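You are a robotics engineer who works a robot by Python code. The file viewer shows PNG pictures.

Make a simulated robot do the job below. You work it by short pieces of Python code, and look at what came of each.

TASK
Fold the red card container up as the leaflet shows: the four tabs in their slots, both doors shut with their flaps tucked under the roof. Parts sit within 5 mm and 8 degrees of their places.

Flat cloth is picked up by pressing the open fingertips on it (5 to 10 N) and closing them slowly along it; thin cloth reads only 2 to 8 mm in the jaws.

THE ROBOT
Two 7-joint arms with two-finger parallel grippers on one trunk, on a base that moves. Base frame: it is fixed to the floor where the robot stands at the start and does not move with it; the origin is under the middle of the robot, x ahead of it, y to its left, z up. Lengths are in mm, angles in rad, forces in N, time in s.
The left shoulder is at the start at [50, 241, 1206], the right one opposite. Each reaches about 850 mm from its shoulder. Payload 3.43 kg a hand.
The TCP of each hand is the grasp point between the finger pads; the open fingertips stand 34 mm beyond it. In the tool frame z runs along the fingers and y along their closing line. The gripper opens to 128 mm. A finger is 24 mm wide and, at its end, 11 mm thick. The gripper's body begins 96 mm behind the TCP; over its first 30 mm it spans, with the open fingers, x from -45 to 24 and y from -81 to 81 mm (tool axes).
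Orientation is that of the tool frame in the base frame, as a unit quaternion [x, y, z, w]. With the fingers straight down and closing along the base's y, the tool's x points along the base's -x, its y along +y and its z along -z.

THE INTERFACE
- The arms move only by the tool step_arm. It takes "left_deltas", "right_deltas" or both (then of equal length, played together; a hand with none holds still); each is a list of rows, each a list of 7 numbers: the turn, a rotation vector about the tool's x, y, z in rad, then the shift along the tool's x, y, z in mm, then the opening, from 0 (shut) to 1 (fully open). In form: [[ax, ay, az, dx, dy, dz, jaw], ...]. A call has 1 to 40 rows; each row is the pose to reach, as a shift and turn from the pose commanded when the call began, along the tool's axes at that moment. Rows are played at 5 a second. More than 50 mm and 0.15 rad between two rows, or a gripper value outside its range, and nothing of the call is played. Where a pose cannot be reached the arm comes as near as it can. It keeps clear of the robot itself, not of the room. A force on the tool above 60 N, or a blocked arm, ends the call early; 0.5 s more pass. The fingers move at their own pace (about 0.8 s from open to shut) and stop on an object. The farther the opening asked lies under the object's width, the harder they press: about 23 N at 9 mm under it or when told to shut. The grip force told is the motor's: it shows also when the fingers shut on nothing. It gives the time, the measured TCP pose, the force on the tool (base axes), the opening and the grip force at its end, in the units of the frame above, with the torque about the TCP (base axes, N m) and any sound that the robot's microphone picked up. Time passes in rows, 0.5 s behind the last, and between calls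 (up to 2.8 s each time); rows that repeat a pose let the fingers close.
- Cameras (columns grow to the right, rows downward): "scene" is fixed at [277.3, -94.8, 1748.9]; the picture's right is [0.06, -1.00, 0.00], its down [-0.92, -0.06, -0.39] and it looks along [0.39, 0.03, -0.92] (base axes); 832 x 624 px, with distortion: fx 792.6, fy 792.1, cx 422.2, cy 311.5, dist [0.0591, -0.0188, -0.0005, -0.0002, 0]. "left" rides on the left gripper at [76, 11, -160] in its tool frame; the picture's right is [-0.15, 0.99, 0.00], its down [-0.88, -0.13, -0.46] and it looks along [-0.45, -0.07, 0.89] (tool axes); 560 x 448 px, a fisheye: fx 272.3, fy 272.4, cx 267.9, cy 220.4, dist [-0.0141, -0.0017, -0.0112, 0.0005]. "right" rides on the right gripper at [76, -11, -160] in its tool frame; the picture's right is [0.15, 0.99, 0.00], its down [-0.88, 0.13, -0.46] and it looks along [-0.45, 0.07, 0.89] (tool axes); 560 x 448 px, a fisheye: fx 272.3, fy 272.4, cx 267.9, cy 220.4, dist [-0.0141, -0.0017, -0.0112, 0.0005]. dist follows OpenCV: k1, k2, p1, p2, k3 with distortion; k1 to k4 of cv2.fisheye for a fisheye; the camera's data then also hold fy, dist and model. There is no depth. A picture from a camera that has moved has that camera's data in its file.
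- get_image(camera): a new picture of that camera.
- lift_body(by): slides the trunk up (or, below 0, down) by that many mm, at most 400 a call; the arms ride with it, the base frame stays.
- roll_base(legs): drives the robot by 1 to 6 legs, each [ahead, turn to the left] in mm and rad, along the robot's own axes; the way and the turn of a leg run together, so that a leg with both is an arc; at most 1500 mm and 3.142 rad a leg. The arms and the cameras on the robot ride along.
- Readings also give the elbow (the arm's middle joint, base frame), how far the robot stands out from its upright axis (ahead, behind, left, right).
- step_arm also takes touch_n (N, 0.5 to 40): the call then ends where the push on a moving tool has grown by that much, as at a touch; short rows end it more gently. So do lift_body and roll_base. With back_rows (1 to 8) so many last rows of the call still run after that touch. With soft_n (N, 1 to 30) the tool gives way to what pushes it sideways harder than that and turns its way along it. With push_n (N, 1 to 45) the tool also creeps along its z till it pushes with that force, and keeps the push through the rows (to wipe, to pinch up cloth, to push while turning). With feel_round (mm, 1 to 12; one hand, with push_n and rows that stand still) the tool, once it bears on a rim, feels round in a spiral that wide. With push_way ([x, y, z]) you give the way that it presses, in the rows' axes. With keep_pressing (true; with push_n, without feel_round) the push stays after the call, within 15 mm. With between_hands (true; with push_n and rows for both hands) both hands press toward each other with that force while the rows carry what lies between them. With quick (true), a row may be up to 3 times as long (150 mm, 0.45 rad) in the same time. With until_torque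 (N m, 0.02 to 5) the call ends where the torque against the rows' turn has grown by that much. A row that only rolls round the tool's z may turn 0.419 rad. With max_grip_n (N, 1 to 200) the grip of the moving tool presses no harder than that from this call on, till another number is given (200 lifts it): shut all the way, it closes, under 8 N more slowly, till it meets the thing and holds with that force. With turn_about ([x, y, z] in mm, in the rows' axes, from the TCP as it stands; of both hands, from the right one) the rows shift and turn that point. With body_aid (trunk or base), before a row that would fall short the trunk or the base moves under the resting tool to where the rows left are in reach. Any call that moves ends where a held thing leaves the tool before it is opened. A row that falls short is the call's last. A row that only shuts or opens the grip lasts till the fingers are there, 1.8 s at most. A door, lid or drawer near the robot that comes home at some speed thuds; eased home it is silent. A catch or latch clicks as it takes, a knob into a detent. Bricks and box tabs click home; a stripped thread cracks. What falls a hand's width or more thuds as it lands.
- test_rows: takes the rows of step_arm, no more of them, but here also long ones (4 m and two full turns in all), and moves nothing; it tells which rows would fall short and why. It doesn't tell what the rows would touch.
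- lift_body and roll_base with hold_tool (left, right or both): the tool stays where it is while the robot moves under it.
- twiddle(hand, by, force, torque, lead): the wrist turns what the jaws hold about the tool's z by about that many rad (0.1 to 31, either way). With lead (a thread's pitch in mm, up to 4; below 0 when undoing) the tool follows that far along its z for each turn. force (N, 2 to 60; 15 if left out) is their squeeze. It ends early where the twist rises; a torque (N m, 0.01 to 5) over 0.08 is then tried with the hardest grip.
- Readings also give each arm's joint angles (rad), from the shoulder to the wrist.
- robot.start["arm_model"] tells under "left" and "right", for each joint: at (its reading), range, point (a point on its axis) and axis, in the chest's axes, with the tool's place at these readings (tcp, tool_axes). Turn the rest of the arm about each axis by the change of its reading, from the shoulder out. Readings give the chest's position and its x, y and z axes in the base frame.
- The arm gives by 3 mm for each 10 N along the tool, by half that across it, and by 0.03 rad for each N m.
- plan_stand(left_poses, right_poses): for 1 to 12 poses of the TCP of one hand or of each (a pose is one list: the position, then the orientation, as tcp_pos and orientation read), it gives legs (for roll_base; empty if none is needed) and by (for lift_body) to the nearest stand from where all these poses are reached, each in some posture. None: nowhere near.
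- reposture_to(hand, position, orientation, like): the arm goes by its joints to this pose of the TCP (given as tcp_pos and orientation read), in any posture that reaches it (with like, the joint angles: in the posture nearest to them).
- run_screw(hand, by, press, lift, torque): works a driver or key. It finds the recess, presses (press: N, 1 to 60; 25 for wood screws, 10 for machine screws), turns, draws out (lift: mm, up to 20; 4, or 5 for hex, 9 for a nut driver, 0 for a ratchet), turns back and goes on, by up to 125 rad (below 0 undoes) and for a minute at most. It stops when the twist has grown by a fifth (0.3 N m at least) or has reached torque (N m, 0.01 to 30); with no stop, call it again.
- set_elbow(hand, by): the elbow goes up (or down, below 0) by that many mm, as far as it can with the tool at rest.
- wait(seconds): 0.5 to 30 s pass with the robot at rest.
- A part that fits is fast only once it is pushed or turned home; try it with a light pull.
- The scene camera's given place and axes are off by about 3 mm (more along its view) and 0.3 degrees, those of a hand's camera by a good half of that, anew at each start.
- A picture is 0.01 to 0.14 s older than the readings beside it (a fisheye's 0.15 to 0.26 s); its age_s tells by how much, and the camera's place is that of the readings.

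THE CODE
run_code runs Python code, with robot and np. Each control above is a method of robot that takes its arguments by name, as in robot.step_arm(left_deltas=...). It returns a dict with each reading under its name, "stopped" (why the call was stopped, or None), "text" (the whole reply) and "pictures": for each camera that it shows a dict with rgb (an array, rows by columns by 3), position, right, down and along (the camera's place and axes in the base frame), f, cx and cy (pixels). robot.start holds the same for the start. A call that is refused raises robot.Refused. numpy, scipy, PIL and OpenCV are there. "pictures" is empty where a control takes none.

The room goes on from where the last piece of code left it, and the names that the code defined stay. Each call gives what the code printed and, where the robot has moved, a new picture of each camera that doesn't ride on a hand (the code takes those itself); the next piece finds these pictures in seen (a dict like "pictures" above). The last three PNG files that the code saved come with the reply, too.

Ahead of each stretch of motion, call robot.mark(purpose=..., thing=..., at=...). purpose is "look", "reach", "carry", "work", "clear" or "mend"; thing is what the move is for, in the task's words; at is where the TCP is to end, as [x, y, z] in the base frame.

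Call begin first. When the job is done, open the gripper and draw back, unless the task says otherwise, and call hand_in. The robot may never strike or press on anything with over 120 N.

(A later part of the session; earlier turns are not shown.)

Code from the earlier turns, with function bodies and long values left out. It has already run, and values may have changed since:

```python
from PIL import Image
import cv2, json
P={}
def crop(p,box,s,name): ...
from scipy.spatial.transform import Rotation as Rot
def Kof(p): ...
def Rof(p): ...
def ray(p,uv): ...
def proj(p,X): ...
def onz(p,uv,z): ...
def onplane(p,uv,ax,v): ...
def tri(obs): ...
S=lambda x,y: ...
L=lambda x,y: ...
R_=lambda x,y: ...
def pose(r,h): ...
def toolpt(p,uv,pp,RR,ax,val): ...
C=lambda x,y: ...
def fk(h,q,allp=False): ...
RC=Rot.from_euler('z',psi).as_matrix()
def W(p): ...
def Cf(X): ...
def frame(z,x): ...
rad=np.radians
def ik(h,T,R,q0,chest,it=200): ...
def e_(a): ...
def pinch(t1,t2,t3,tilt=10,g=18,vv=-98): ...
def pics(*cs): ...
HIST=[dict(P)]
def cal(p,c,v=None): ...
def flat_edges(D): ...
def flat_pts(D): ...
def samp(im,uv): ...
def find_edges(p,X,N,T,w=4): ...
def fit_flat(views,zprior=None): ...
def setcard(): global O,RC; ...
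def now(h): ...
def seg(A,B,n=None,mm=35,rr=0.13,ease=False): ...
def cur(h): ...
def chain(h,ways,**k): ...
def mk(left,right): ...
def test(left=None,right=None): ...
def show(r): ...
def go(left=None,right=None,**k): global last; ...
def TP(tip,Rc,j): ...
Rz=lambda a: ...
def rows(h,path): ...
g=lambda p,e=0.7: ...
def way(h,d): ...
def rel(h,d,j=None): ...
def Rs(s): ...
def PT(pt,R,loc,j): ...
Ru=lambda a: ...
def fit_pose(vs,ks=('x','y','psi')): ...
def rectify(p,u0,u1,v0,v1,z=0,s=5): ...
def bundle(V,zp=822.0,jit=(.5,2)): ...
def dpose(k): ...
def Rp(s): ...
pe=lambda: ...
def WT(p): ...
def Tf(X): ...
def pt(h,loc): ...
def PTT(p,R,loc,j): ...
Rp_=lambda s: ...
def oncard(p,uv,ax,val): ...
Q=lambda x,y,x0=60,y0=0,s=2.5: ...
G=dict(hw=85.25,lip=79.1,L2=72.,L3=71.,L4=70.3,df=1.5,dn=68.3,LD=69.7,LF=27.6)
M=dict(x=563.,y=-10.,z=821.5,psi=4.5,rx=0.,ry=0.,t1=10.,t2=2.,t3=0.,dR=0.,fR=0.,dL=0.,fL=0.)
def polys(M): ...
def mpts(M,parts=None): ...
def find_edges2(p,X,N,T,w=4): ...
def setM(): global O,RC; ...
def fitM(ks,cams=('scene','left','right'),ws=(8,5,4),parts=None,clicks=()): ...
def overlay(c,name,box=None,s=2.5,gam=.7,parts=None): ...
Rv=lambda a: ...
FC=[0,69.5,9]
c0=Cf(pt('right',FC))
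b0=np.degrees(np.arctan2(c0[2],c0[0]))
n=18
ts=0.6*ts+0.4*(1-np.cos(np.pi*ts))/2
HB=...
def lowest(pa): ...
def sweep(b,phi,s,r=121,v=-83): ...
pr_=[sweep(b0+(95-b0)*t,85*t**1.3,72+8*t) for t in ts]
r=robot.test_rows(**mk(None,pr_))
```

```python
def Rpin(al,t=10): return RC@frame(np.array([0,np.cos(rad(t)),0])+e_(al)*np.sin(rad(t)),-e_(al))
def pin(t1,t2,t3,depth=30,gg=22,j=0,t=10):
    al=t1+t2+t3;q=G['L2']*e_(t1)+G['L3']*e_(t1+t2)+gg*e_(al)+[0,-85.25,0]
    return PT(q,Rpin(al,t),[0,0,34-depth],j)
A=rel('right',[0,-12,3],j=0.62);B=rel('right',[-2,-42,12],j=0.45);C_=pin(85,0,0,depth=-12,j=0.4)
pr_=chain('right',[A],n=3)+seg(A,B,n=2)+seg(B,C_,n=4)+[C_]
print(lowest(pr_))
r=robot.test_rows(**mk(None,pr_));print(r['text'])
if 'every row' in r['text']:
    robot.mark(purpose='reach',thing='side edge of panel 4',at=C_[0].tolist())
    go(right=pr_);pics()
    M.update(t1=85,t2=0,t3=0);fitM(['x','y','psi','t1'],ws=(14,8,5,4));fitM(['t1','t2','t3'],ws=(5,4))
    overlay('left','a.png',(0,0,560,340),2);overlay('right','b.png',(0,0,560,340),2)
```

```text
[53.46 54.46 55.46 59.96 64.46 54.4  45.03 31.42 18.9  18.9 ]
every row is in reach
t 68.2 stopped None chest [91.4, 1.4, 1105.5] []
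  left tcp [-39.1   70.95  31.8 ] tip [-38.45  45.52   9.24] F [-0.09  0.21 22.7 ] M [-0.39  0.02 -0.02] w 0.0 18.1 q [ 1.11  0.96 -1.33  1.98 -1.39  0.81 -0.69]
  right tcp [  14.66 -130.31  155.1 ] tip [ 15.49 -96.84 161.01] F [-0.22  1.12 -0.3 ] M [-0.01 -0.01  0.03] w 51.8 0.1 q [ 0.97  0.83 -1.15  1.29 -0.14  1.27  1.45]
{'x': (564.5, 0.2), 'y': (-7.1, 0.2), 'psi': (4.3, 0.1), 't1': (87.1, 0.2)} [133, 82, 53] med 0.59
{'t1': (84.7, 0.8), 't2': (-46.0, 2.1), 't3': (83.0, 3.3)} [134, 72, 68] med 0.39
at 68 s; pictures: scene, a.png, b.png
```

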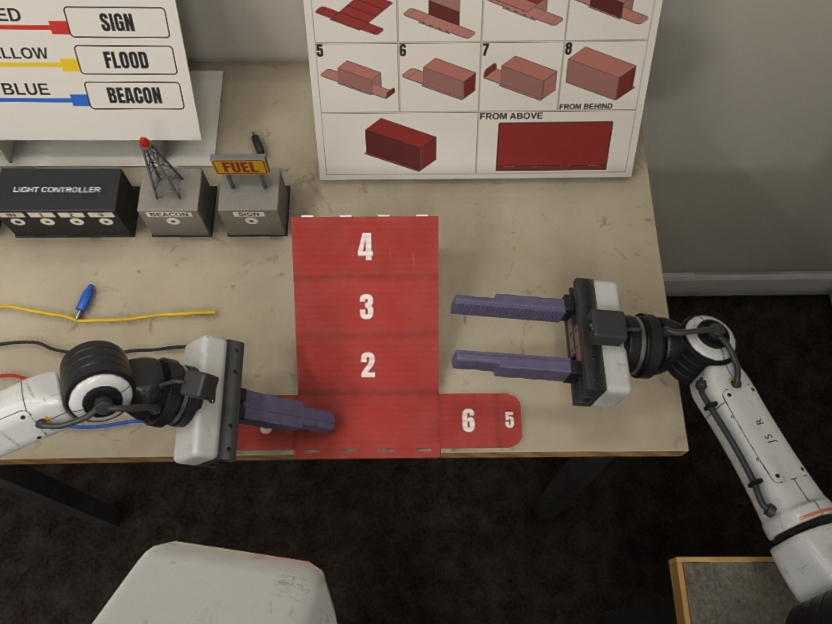

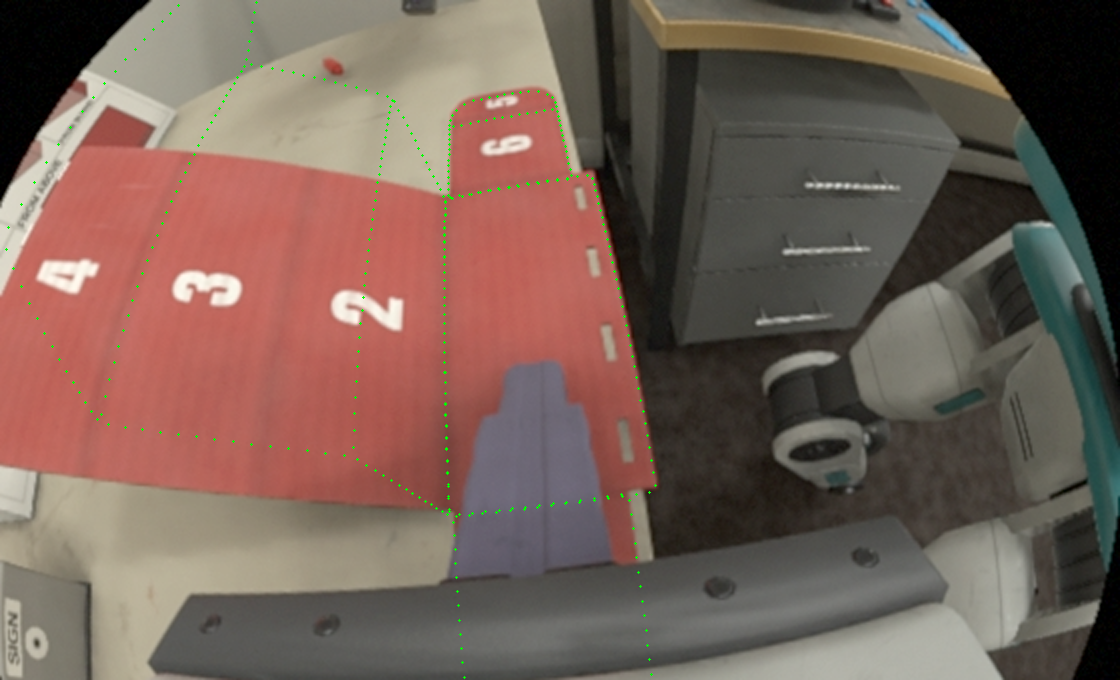

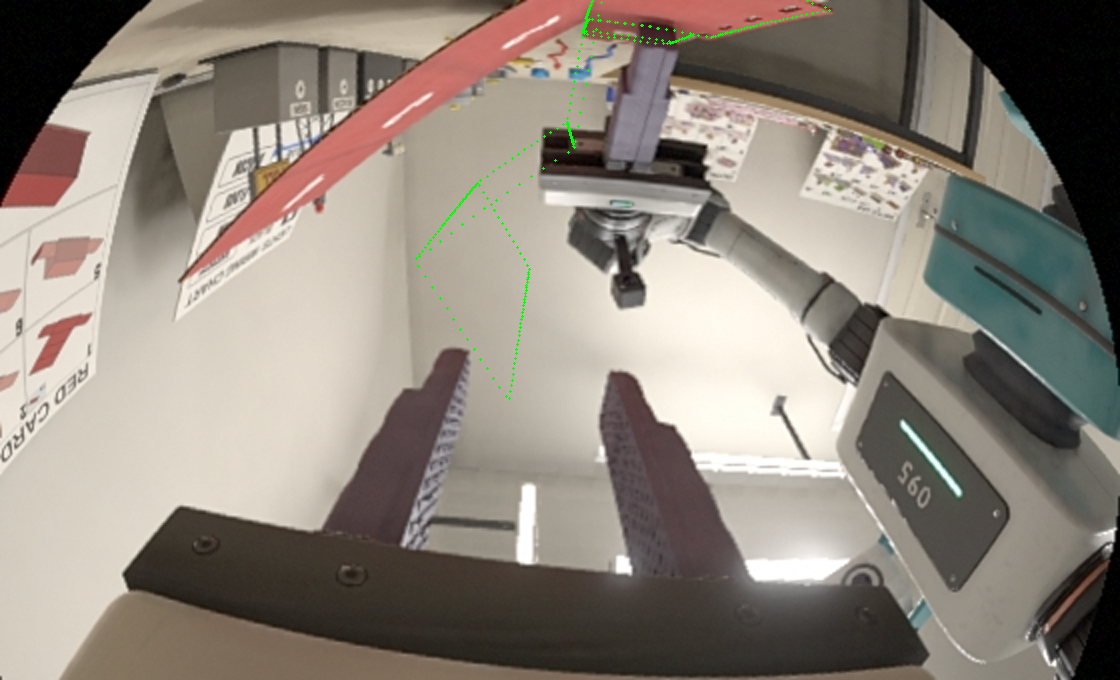

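```python
old=dict(P);pics()
M.update(x=564.8,y=-8.4,psi=4.3,t1=25,t2=-1,t3=0);fitM(['t1'],ws=(20,12,8,5));fitM(['x','y','psi','t1','t2','t3'],ws=(6,4))
overlay('left','b.png',(0,0,560,340),2)
ps=cal(HIST[0]['scene'],'scene');a=onz(ps,(320,180),821);b=onz(ps,(632,177),821);ex=(b-a)/np.linalg.norm(b-a)
o,d=ray(ps,(304,0));t=((a-o)@ex)/(d@ex);top=o+t*d;ey=(top-a)/np.linalg.norm(top-a);print(a,b,ey)
ey=np.cos(rad(30))*np.array([0,0,1])+np.sin(rad(30))*np.cross([0,0,1],ex)
def leaf(p):
    xx,yy=np.meshgrid(np.arange(-20,450,.6),np.arange(400,-10,-.6));X=a+xx[...,None]*ex+yy[...,None]*ey
    uv=proj(p,X.reshape(-1,3)).reshape(*xx.shape,2).astype(np.float32);return cv2.remap(p['rgb'],uv[...,0],uv[...,1],cv2.INTER_CUBIC)
Image.fromarray(np.hstack([leaf(cal(P['right'],'right')),leaf(ps)])).save('a.png')
```

```text
{'t1': (35.9, 0.2)} [208, 164, 56] med 0.41
{'x': (564.5, 0.1), 'y': (-8.4, 0.1), 'psi': (4.3, 0.0), 't1': (34.8, 0.3), 't2': (0.1, 0.5), 't3': (0.5, 0.6)} [210, 153, 175] med 0.31
[860.48  84.54 821.  ] [ 891.58 -336.87  821.  ] [0.54 0.04 0.84]
at 68 s; pictures: b.png, a.png
```

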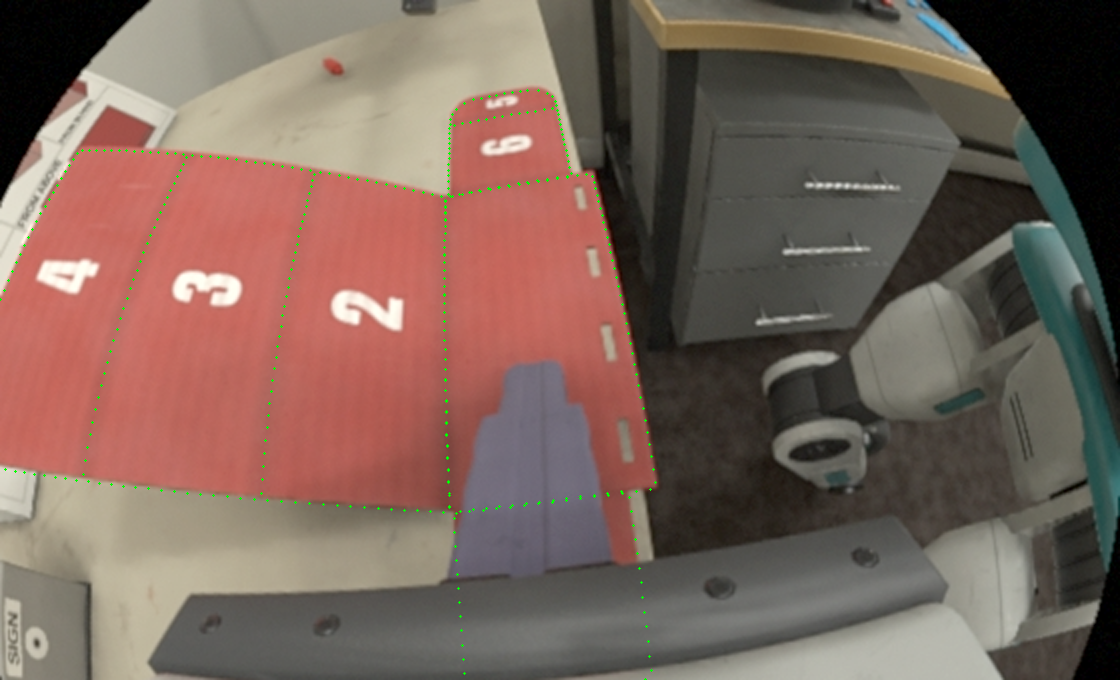

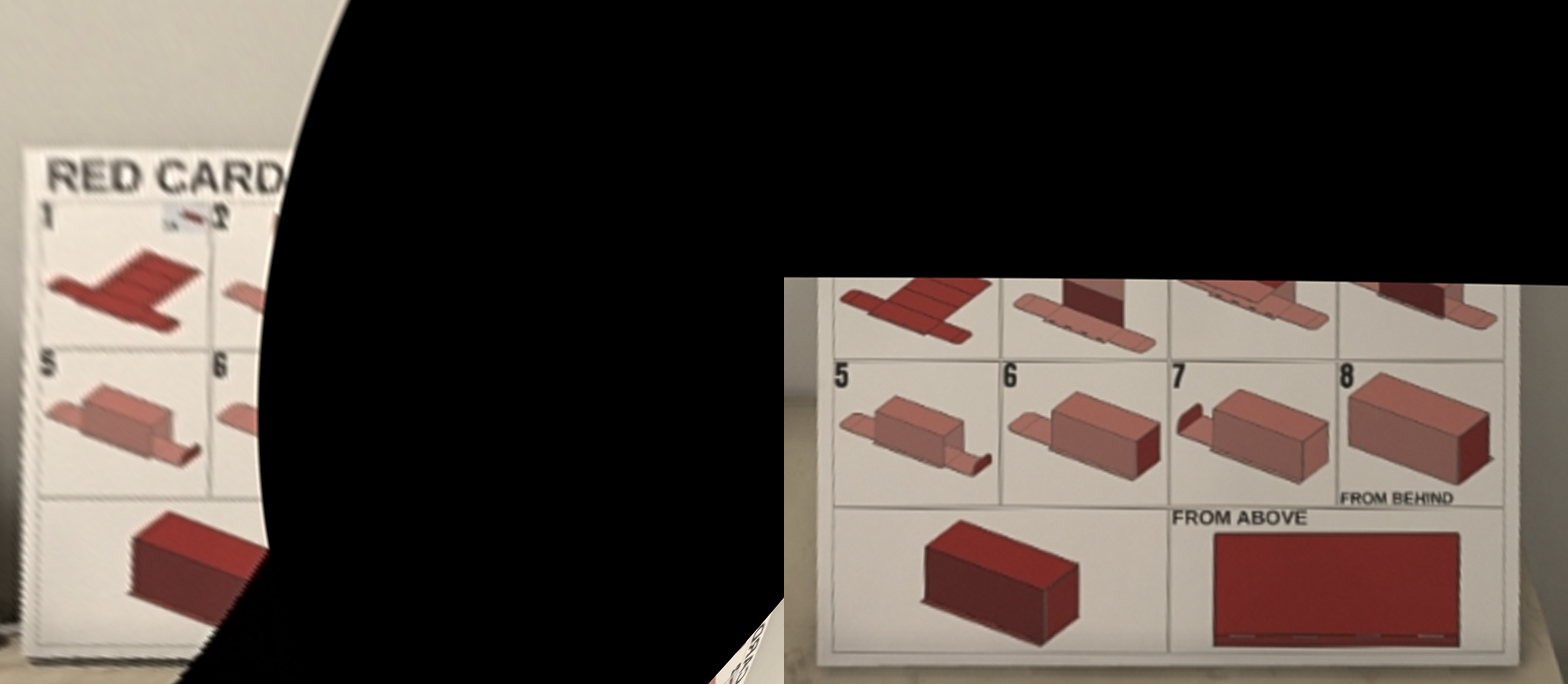

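```python
A=pin(51,0,0,depth=-12,j=1,t=-2);B=pin(51,0,0,depth=30,j=1,t=-2)
pr_=[(a,b,1) for a,b,c in chain('right',[A],n=7)]+[A]
print(lowest(pr_))
r=robot.test_rows(**mk(None,pr_));print(r['text'])
if 'every row' in r['text']:
    robot.mark(purpose='mend',thing='side edge of panel 4',at=B[0].tolist())
    go(right=pr_);pics()
    overlay('left','a.png',(0,0,560,340),2);overlay('right','b.png',(0,0,560,340),2)
    nn=e_(M['t1']+90.3)
    print([Cf(pt('right',[x,-64,34]))@nn for x in(-12,12)])
```

```text
[17.57 18.56 20.39 22.99 26.33 30.33 34.03 34.03]
every row is in reach
t 70.2 stopped None chest [91.3, 1.3, 1105.4] []
  left tcp [-38.55  70.79  31.9 ] tip [-37.96  45.36   9.34] F [ 0.08 -0.31 21.7 ] M [-0.41  0.02  0.03] w 0.0 18.1 q [ 1.11  0.96 -1.33  1.98 -1.39  0.81 -0.69]
  right tcp [ 104.49 -128.23  130.8 ] tip [103.52 -94.26 129.92] F [-0.15 -0.69  0.4 ] M [ 0.03  0.02 -0.02] w 127.7 0.0 q [ 1.26  0.44 -1.36  0.54 -0.24  1.61  2.05]
[np.float64(-11.468127741091639), np.float64(-18.02188915593484)]
at 70 s; pictures: scene, a.png, b.png
```

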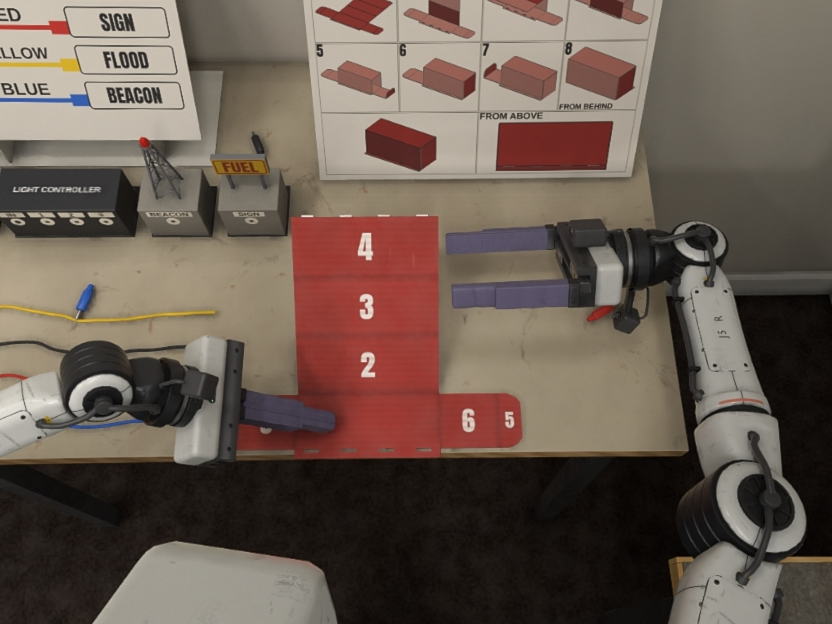

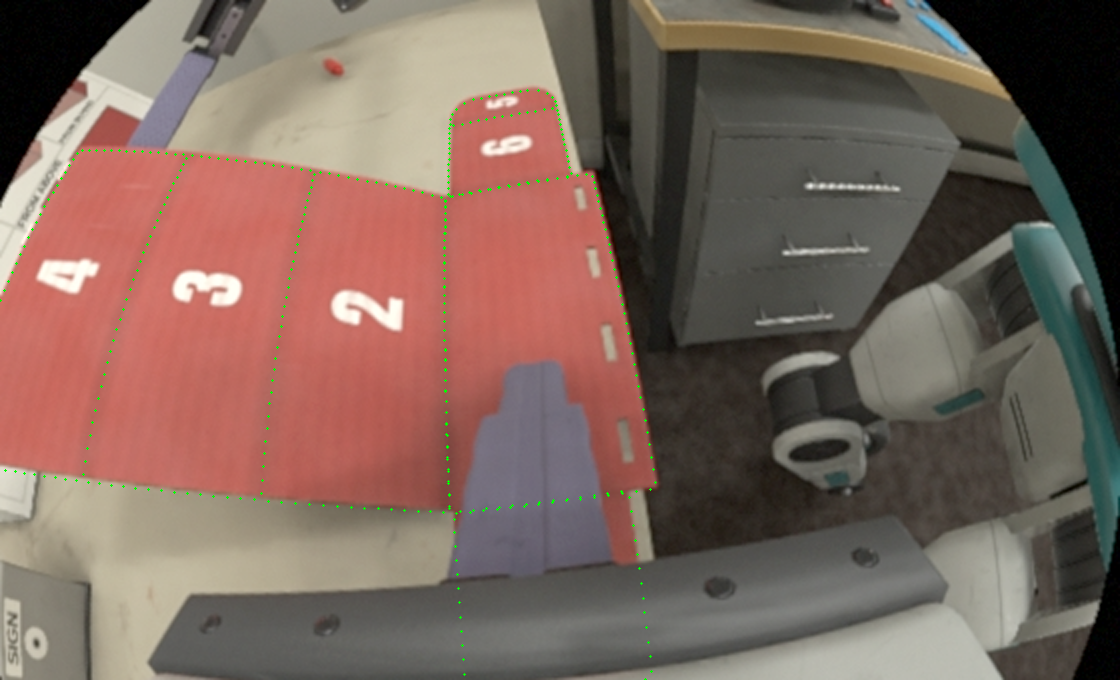

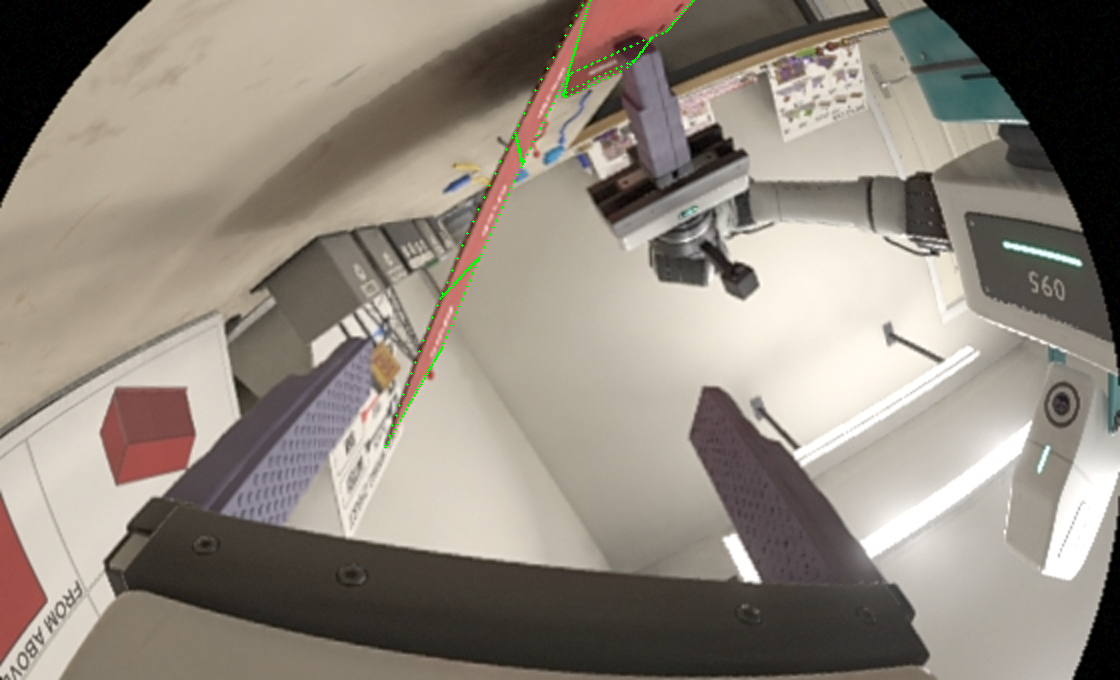

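```python
B=pin(51,0,0,depth=30,j=0.95,t=-2)
pr_=chain('right',[B],n=3)
for t in np.arange(1,10)/9: pr_.append(pin(51+37*t,4*t,2*t,depth=30,j=0.95+(0.11-0.95)*t,t=-2+10*t))
pr_+=[(pr_[-1][0],pr_[-1][1],0)]*3
print(lowest(pr_))
r=robot.test_rows(**mk(None,pr_));print(r['text'])
if 'every row' in r['text']:
    robot.mark(purpose='work',thing='fold up wall 2',at=pr_[-1][0].tolist())
    go(right=pr_);pics()
    M.update(t1=88,t2=4,t3=2);fitM(['x','y','psi','t1','t2','t3'],ws=(6,4))
    overlay('left','a.png',(0,0,560,340),2);overlay('right','b.png',(0,0,560,340),2)
```

```text
[34.43 33.66 32.89 34.99 36.61 37.4  37.87 38.07 38.05 37.88 37.6  33.1  33.1  33.1  33.1 ]
every row is in reach
t 74.0 stopped None chest [91.3, 1.3, 1105.4] []
  left tcp [-38.64  70.9   31.9 ] tip [-38.05  45.47   9.34] F [ 0.07  0.9  21.7 ] M [-0.38  0.01  0.03] w 0.0 18.7 q [ 1.11  0.96 -1.33  1.98 -1.38  0.81 -0.69]
  right tcp [ -1.79 -90.73 162.9 ] tip [ -2.12 -57.07 167.65] F [ 0.45 -0.74  0.1 ] M [-0.01  0.02 -0.06] w 1.1 23.3 q [ 0.94  0.81 -1.1   1.43 -0.23  1.17  1.36]
{'x': (564.7, 0.2), 'y': (-8.5, 0.2), 'psi': (4.1, 0.1), 't1': (88.3, 0.2), 't2': (2.5, 0.4), 't3': (5.2, 0.4)} [181, 120, 148] med 0.33
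at 74 s; pictures: scene, a.png, b.png
```

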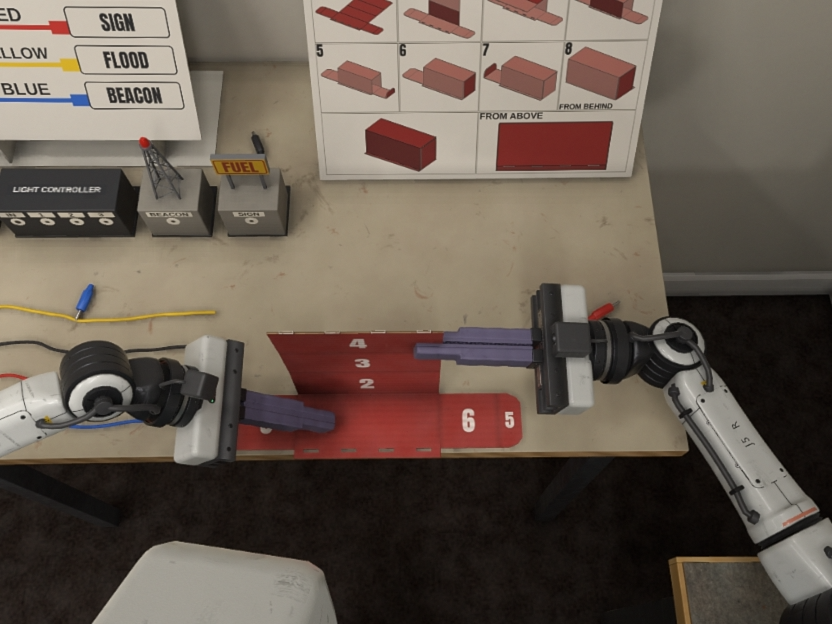

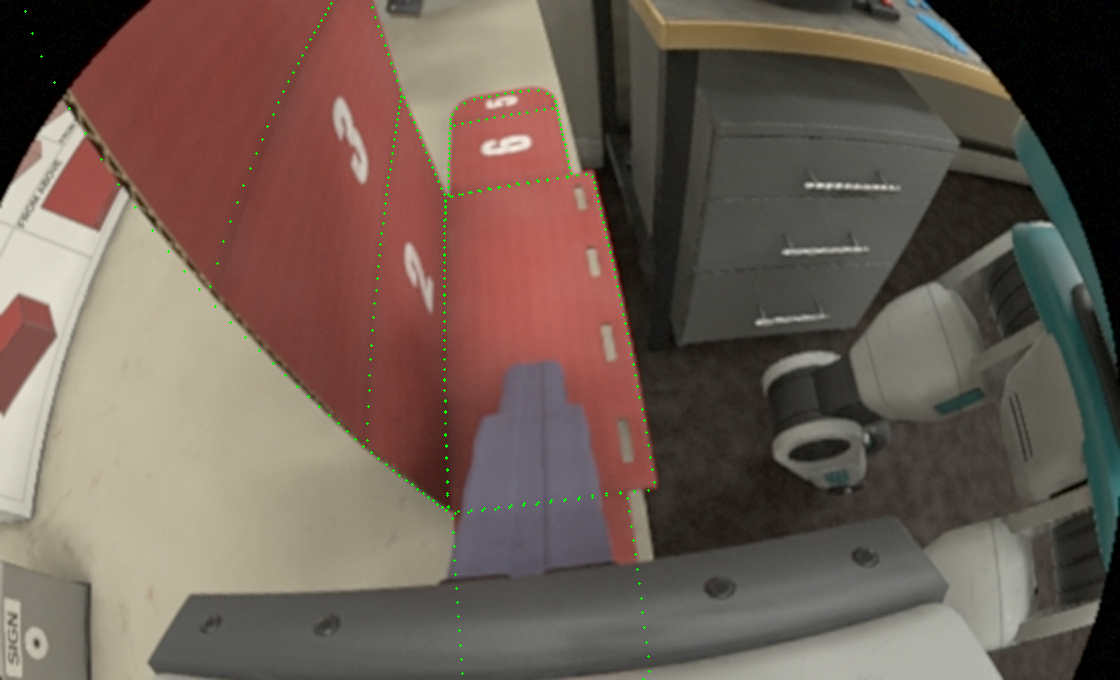

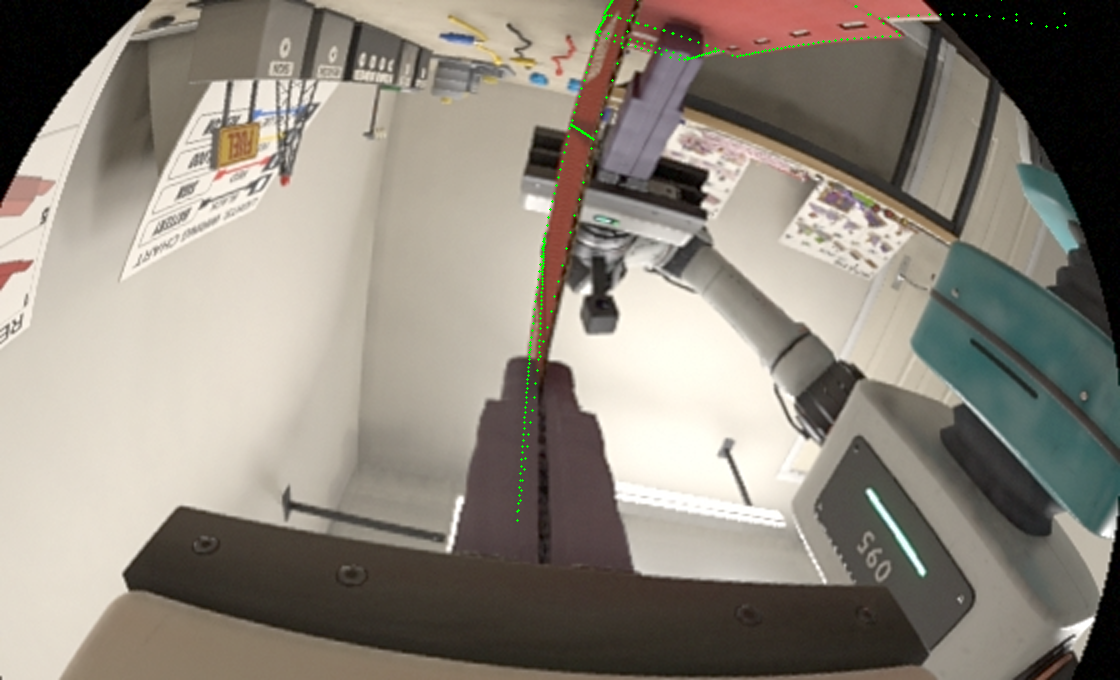

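```python
def alpha_tool():
    x=RC.T@now('right')[1][:,0];return np.degrees(np.arctan2(-x[2],-x[0]))%360
def h3(t1,t2): return G['L2']*e_(t1)+G['L3']*e_(t1+t2)
al0=alpha_tool();p,R=now('right');q=Cf(p+R@[0,0,19]);gg=(q-h3(M['t1'],M['t2']))@e_(al0);vq=q[1]
print(al0,gg,vq,(q-h3(M['t1'],M['t2']))@e_(al0+90))
R40=Rv(-al0)@R
def p4(t1,t2,t3,dv=0):
    al=t1+t2+t3;return PT(h3(t1,t2)+gg*e_(al)+[0,vq+dv,0],Rv(al)@R40,[0,0,19],0)
a0=np.array([88.3,3.5,al0-91.8]);a1=np.array([90,50,42.])
n=14;pr_=[p4(*(a0+(a1-a0)*t)) for t in (np.arange(1,n+1)/n)**1.15];pr_.append(pr_[-1])
rest=[p4(90,50+35*t,42+52*t) for t in np.arange(1,13)/12]
print(lowest(pr_+rest),Cf(p4(*a0)[0]))
r=robot.test_rows(**mk(None,pr_+rest));print(r['text'])
if 'every row' in r['text']:
    robot.mark(purpose='work',thing='fold the roof 3 and wall 4',at=pr_[-1][0].tolist())
    go(right=pr_);pics()
    M.update(t1=90,t2=50,t3=42);fitM(['x','y','psi','t1','t2','t3'],ws=(8,6,4))
    overlay('left','a.png',(0,0,560,340),2);overlay('right','b.png',(0,0,560,340),2)
```

```text
94.48438005513097 22.764569917889816 -71.83752102244257 1.3341516255872503
[30.05 29.03 28.74 29.38 31.03 33.77 37.62 42.58 48.62 48.31 44.21 41.04 38.85 35.07 35.07 26.81 19.84 14.24 10.05  7.31  6.01  6.13  7.62 10.42 14.42 19.52
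 25.6 ] [ -1.64 -90.65 162.98]
every row is in reach
t 77.2 stopped None chest [91.4, 1.4, 1105.7] []
  left tcp [-39.1   70.87  31.9 ] tip [-38.43  45.44   9.34] F [-0.53  1.04 21.2 ] M [-0.39  0.02  0.  ] w 0.0 18.1 q [ 1.11  0.96 -1.33  1.98 -1.39  0.81 -0.69]
  right tcp [-74.76 -90.68 116.4 ] tip [-79.56 -57.02 116.19] F [0.04 0.5  0.6 ] M [0.06 0.08 0.09] w 1.1 23.3 q [ 0.68  0.85 -0.83  1.6  -0.55  1.27 -0.02]
{'x': (565.7, 0.2), 'y': (-8.8, 0.2), 'psi': (4.1, 0.1), 't1': (89.8, 0.2), 't2': (49.3, 0.3), 't3': (42.8, 0.6)} [182, 131, 220] med 0.53
at 77 s; pictures: scene, a.png, b.png
```

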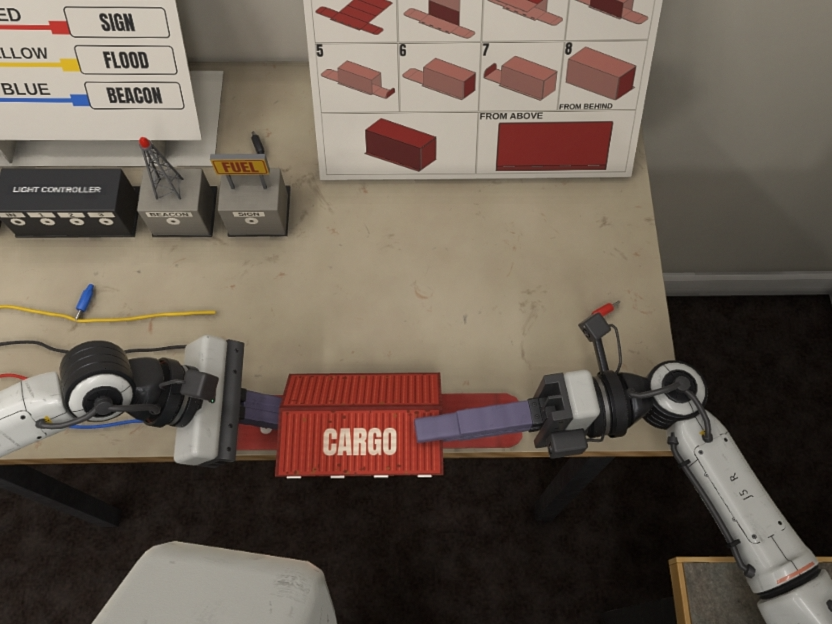

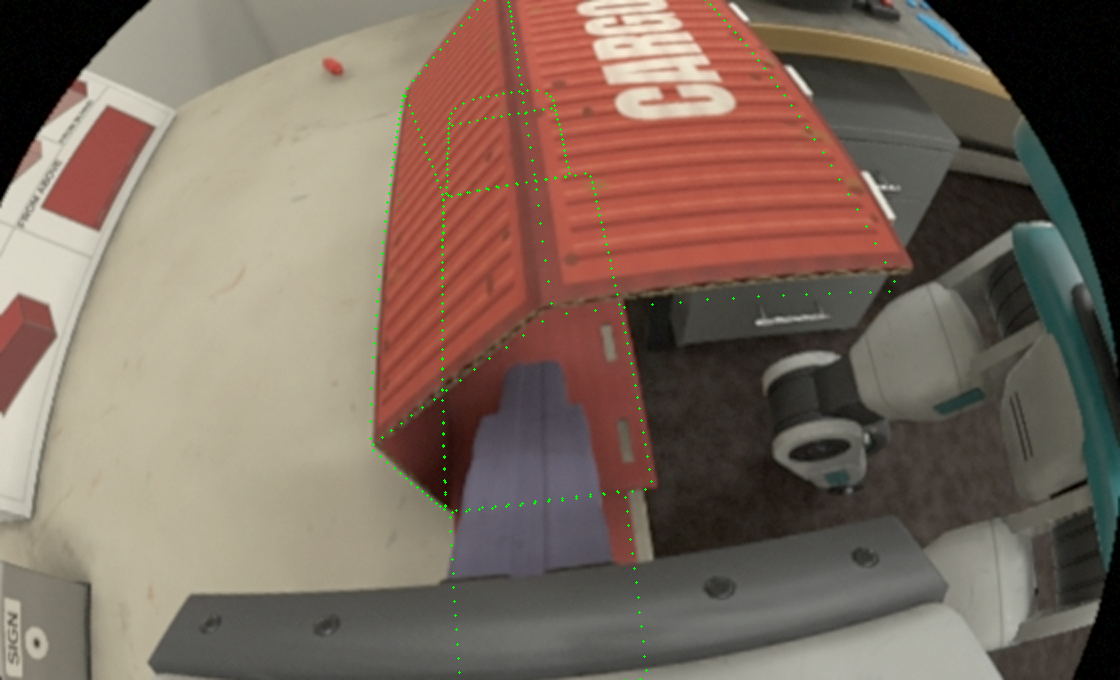

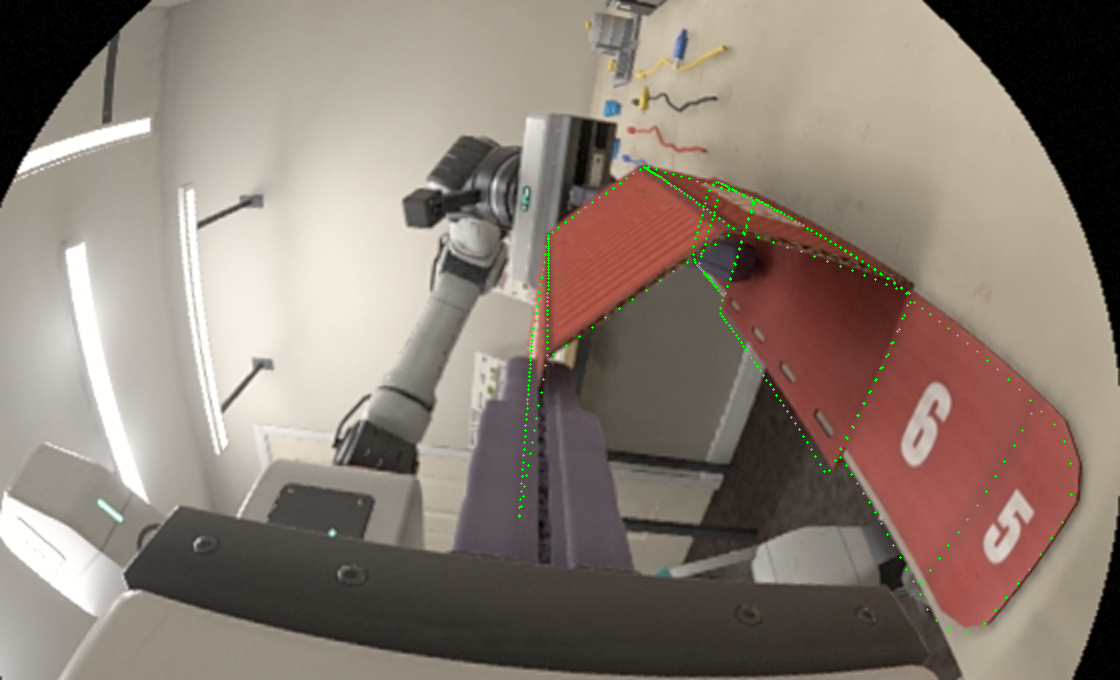

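```python
H2=lambda x,y:(x/2-.5,y/2-.5)
M.update(t3=36)
fitM(['x','y','psi','t1','t2','t3'],ws=(6,4),clicks=[('left','p4',3,H2(911,268)),('left','p4',0,H2(541,309)),('left','p3',0,H2(376,442)),('scene','p4',3,(275.5,475)),('scene','p4',2,(442.5,473.5))])
overlay('left','a.png',(150,0,500,300),3);print(alpha_tool())
```

```text
{'x': (565.3, 0.2), 'y': (-8.8, 0.2), 'psi': (4.2, 0.1), 't1': (89.4, 0.1), 't2': (49.3, 0.3), 't3': (39.1, 0.5)} [172, 138, 203] med 0.46
181.85417771338714
at 77 s; pictures: a.png
```

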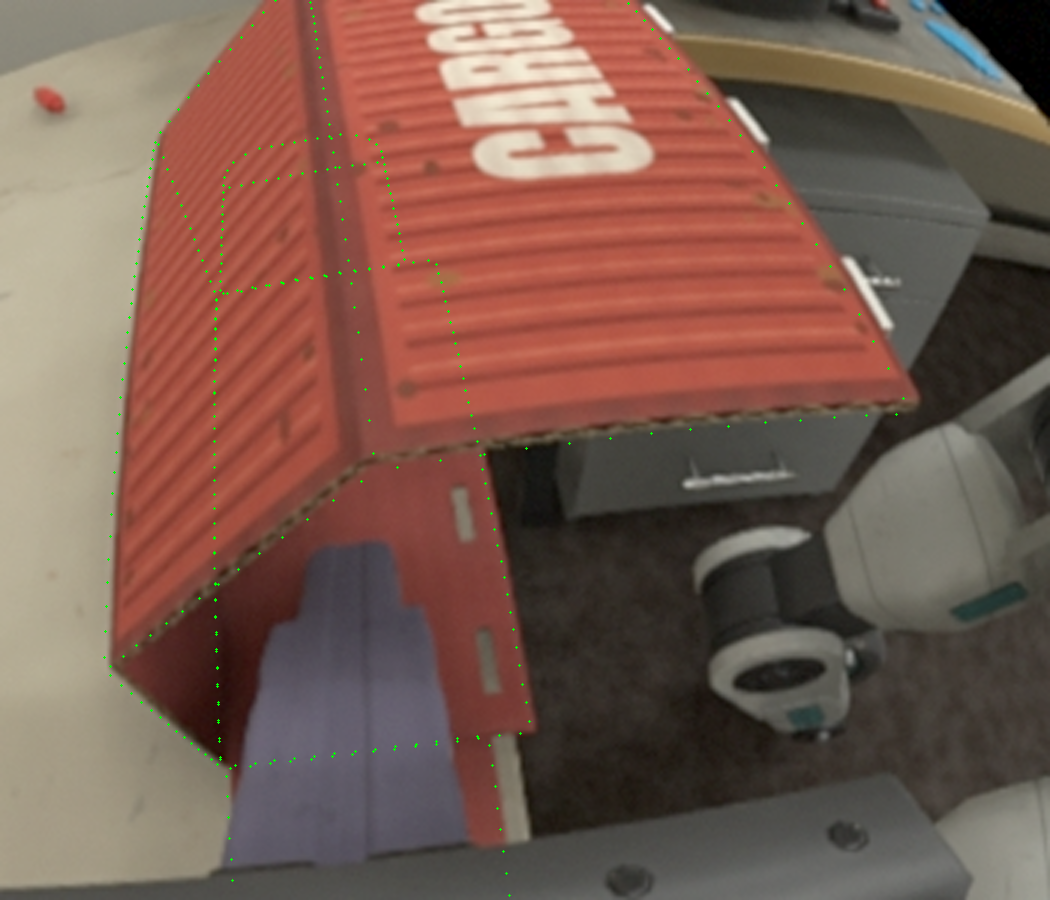

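```python
M.update(x=564.7,y=-8.5,psi=4.2);setM()
def p4(t1,t2,t3,lag=4,dv=0):
    al=t1+t2+t3;return PT(h3(t1,t2)+gg*e_(al)+[0,vq+dv,0],Rv(al+lag)@R40,[0,0,19],0)
def tab(t1,t2,t3): return h3(t1,t2)+(G['L4']+3.5)*e_(t1+t2+t3)
n=15;A_=[]
for t in np.arange(1,n+1)/n:
    al=178+(269-178)*(1-(1-t)**1.3);t2=49.3+(82.5-49.3)*t**1.15;A_.append((90,t2,al-90-t2))
pr_=[p4(*a,lag=4+1.5*i/n) for i,a in enumerate(A_)];pr_.append(pr_[-1])
print(lowest(pr_));print(np.array([tab(*a)[[0,2]] for a in A_]).T)
r=robot.test_rows(**mk(None,pr_));print(r['text'])
if 'every row' in r['text']:
    robot.mark(purpose='work',thing='fold wall 4 over the slots',at=pr_[-1][0].tolist())
    go(right=pr_);pics()
    M.update(t1=90,t2=82.5,t3=96);fitM(['x','y','psi','t1','t2','t3'],ws=(8,6,4))
    overlay('left','a.png',(150,0,450,300),3.3);overlay('right','b.png',(0,0,560,340),2);overlay('scene','c.png',(260,360,500,500),5)
```

```text
[30.13 24.26 19.89 16.99 15.48 15.22 16.07 17.84 20.34 23.36 26.67 30.03 33.15 31.05 24.03 24.03]
[[-128.42 -128.16 -126.75 -124.29 -120.9  -116.73 -111.93 -106.67 -101.1   -95.39  -89.7   -84.21  -79.1   -74.67  -71.68]
 [ 109.43   97.99   86.87   76.25   66.27   57.02   48.57   40.93   34.12   28.11   22.85   18.27   14.27   10.72    7.48]]
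every row is in reach
t 80.4 stopped None chest [91.3, 1.4, 1105.7] []
  left tcp [-39.01  70.95  31.9 ] tip [-38.37  45.52   9.34] F [-0.63  0.95 21.6 ] M [-0.41 -0.01  0.  ] w 0.0 17.5 q [ 1.11  0.96 -1.33  1.98 -1.39  0.81 -0.69]
  right tcp [-70.34 -89.49  61.6 ] tip [-69.99 -55.83  56.83] F [-0.68  0.35  0.2 ] M [ 0.    0.04 -0.01] w 1.1 23.0 q [ 0.41  0.77 -0.55  1.69 -0.9   1.21 -1.5 ]
{'x': (565.1, 0.2), 'y': (-8.9, 0.2), 'psi': (4.2, 0.1), 't1': (92.5, 0.1), 't2': (85.8, 0.8), 't3': (91.9, 0.9)} [168, 124, 128] med 0.42
at 80 s; pictures: scene, a.png, b.png, c.png
```

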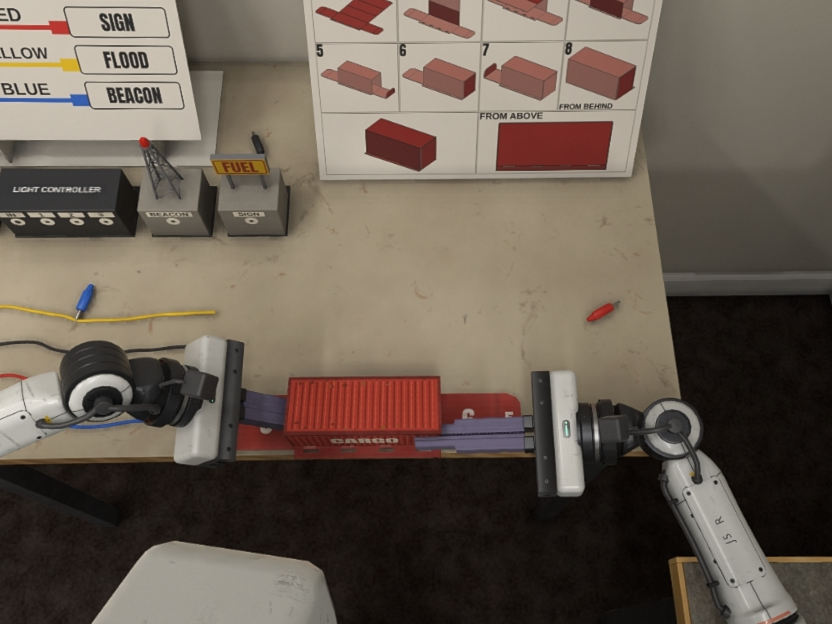

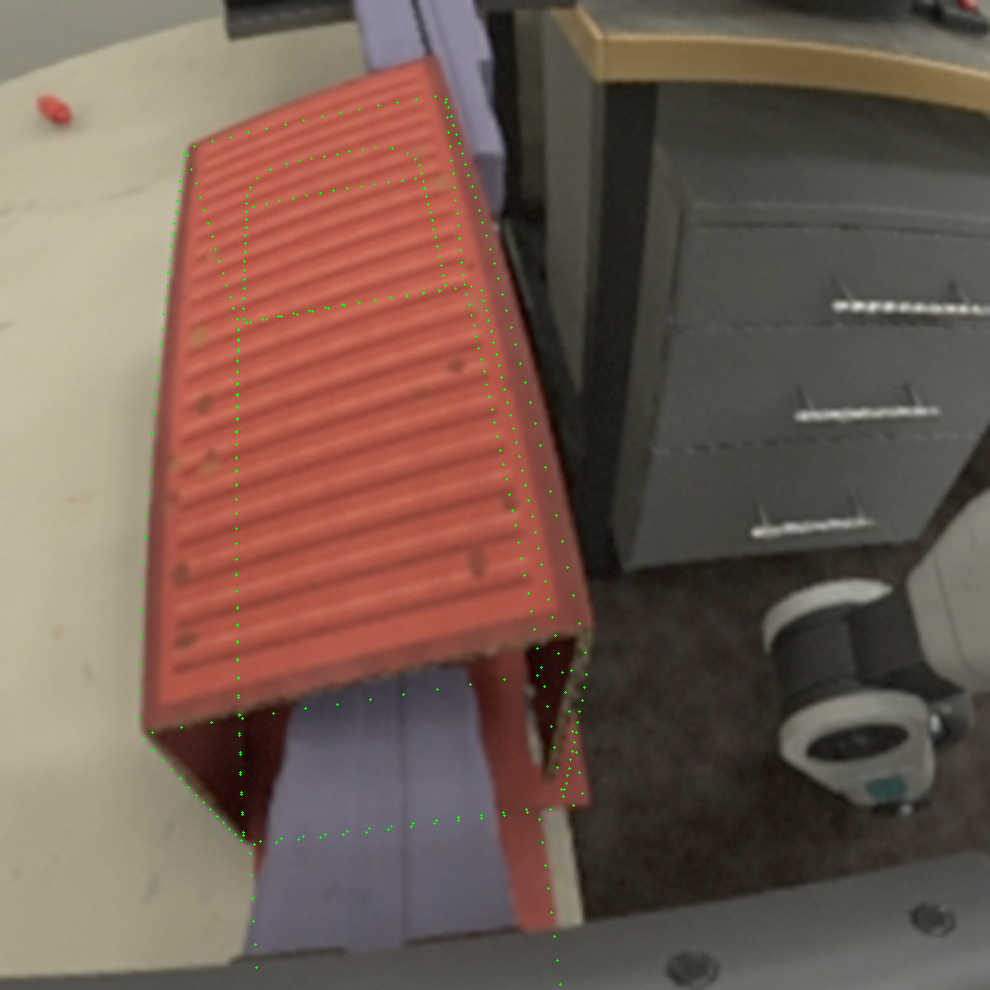

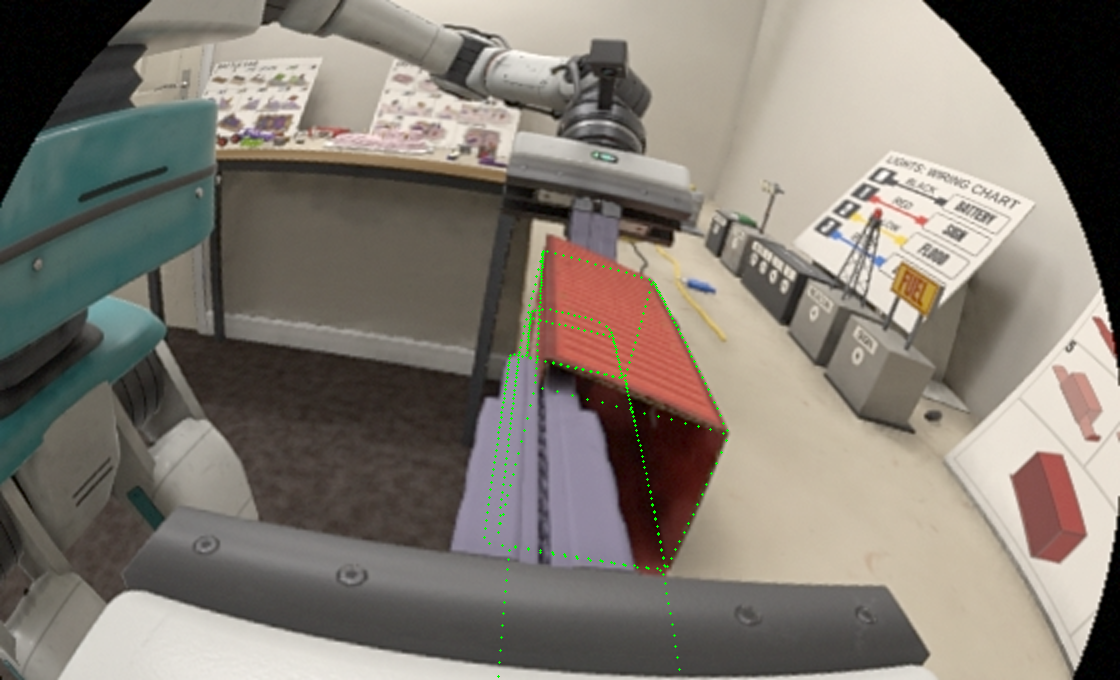

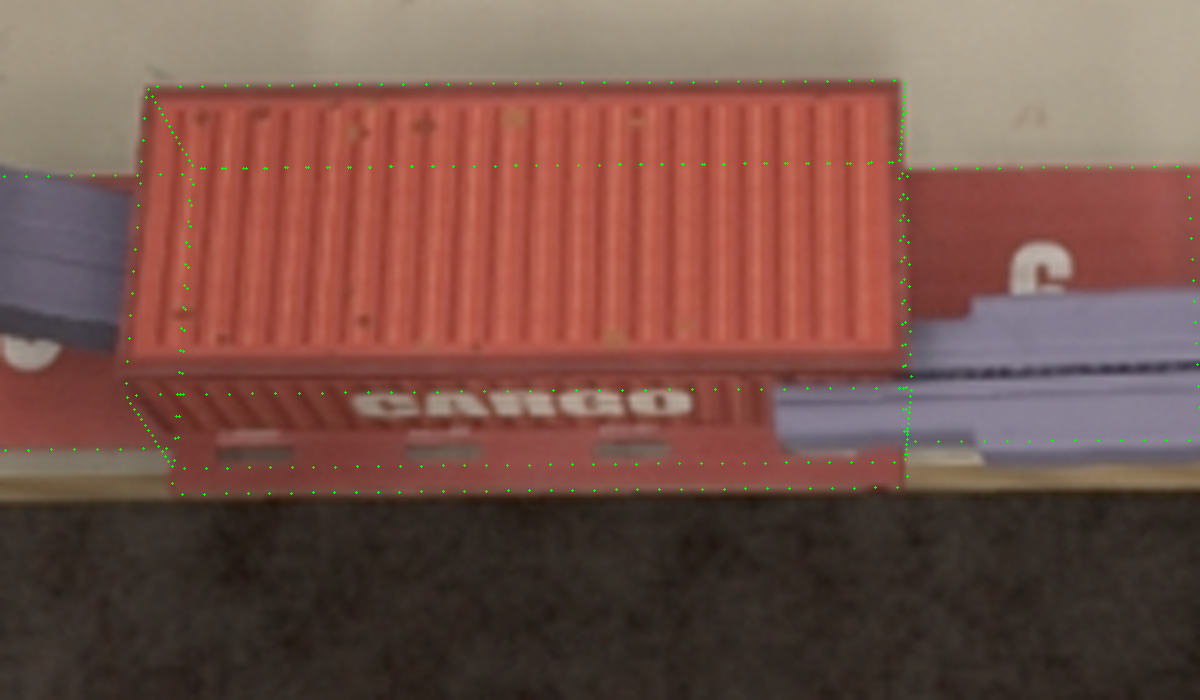

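```python
M.update(x=564.7,y=-8.5,psi=4.2,t1=91,t2=80,t3=100)
Z=lambda x,y:Q(x,y,150,0,3.3)
fitM(['t1','t2','t3'],ws=(4,4),clicks=[('left','p4',0,Z(588,628)),('left','p4',1,Z(433,58)),('left','p3',0,Z(146,732)),('left','p4',3,Z(549,785)),('right','p4',1,H2(546,360)),('right','p4',0,H2(548,236))])
print(tab(M['t1'],M['t2'],M['t3']),alpha_tool())
overlay('left','a.png',(150,0,450,300),3.3);crop(g(P['left'],.55),(285,180,345,255),12,'b.png');overlay('scene','c.png',(280,425,450,465),8)
pl=cal(P['left'],'left');ps=cal(P['scene'],'scene')
print(oncard(ps,Q(255,453,260,360,5),2,0),oncard(ps,Q(444,451,260,360,5),2,0))
```

```text
{'t1': (92.0, 0.1), 't2': (77.6, 0.3), 't3': (103.3, 0.5)} [154, 103, 121] med 0.28
[-68.63   0.    11.01] 274.4199188386323
[-69.24  66.57   0.  ] [-69.26  22.31   0.  ]
at 80 s; pictures: a.png, b.png, c.png
```

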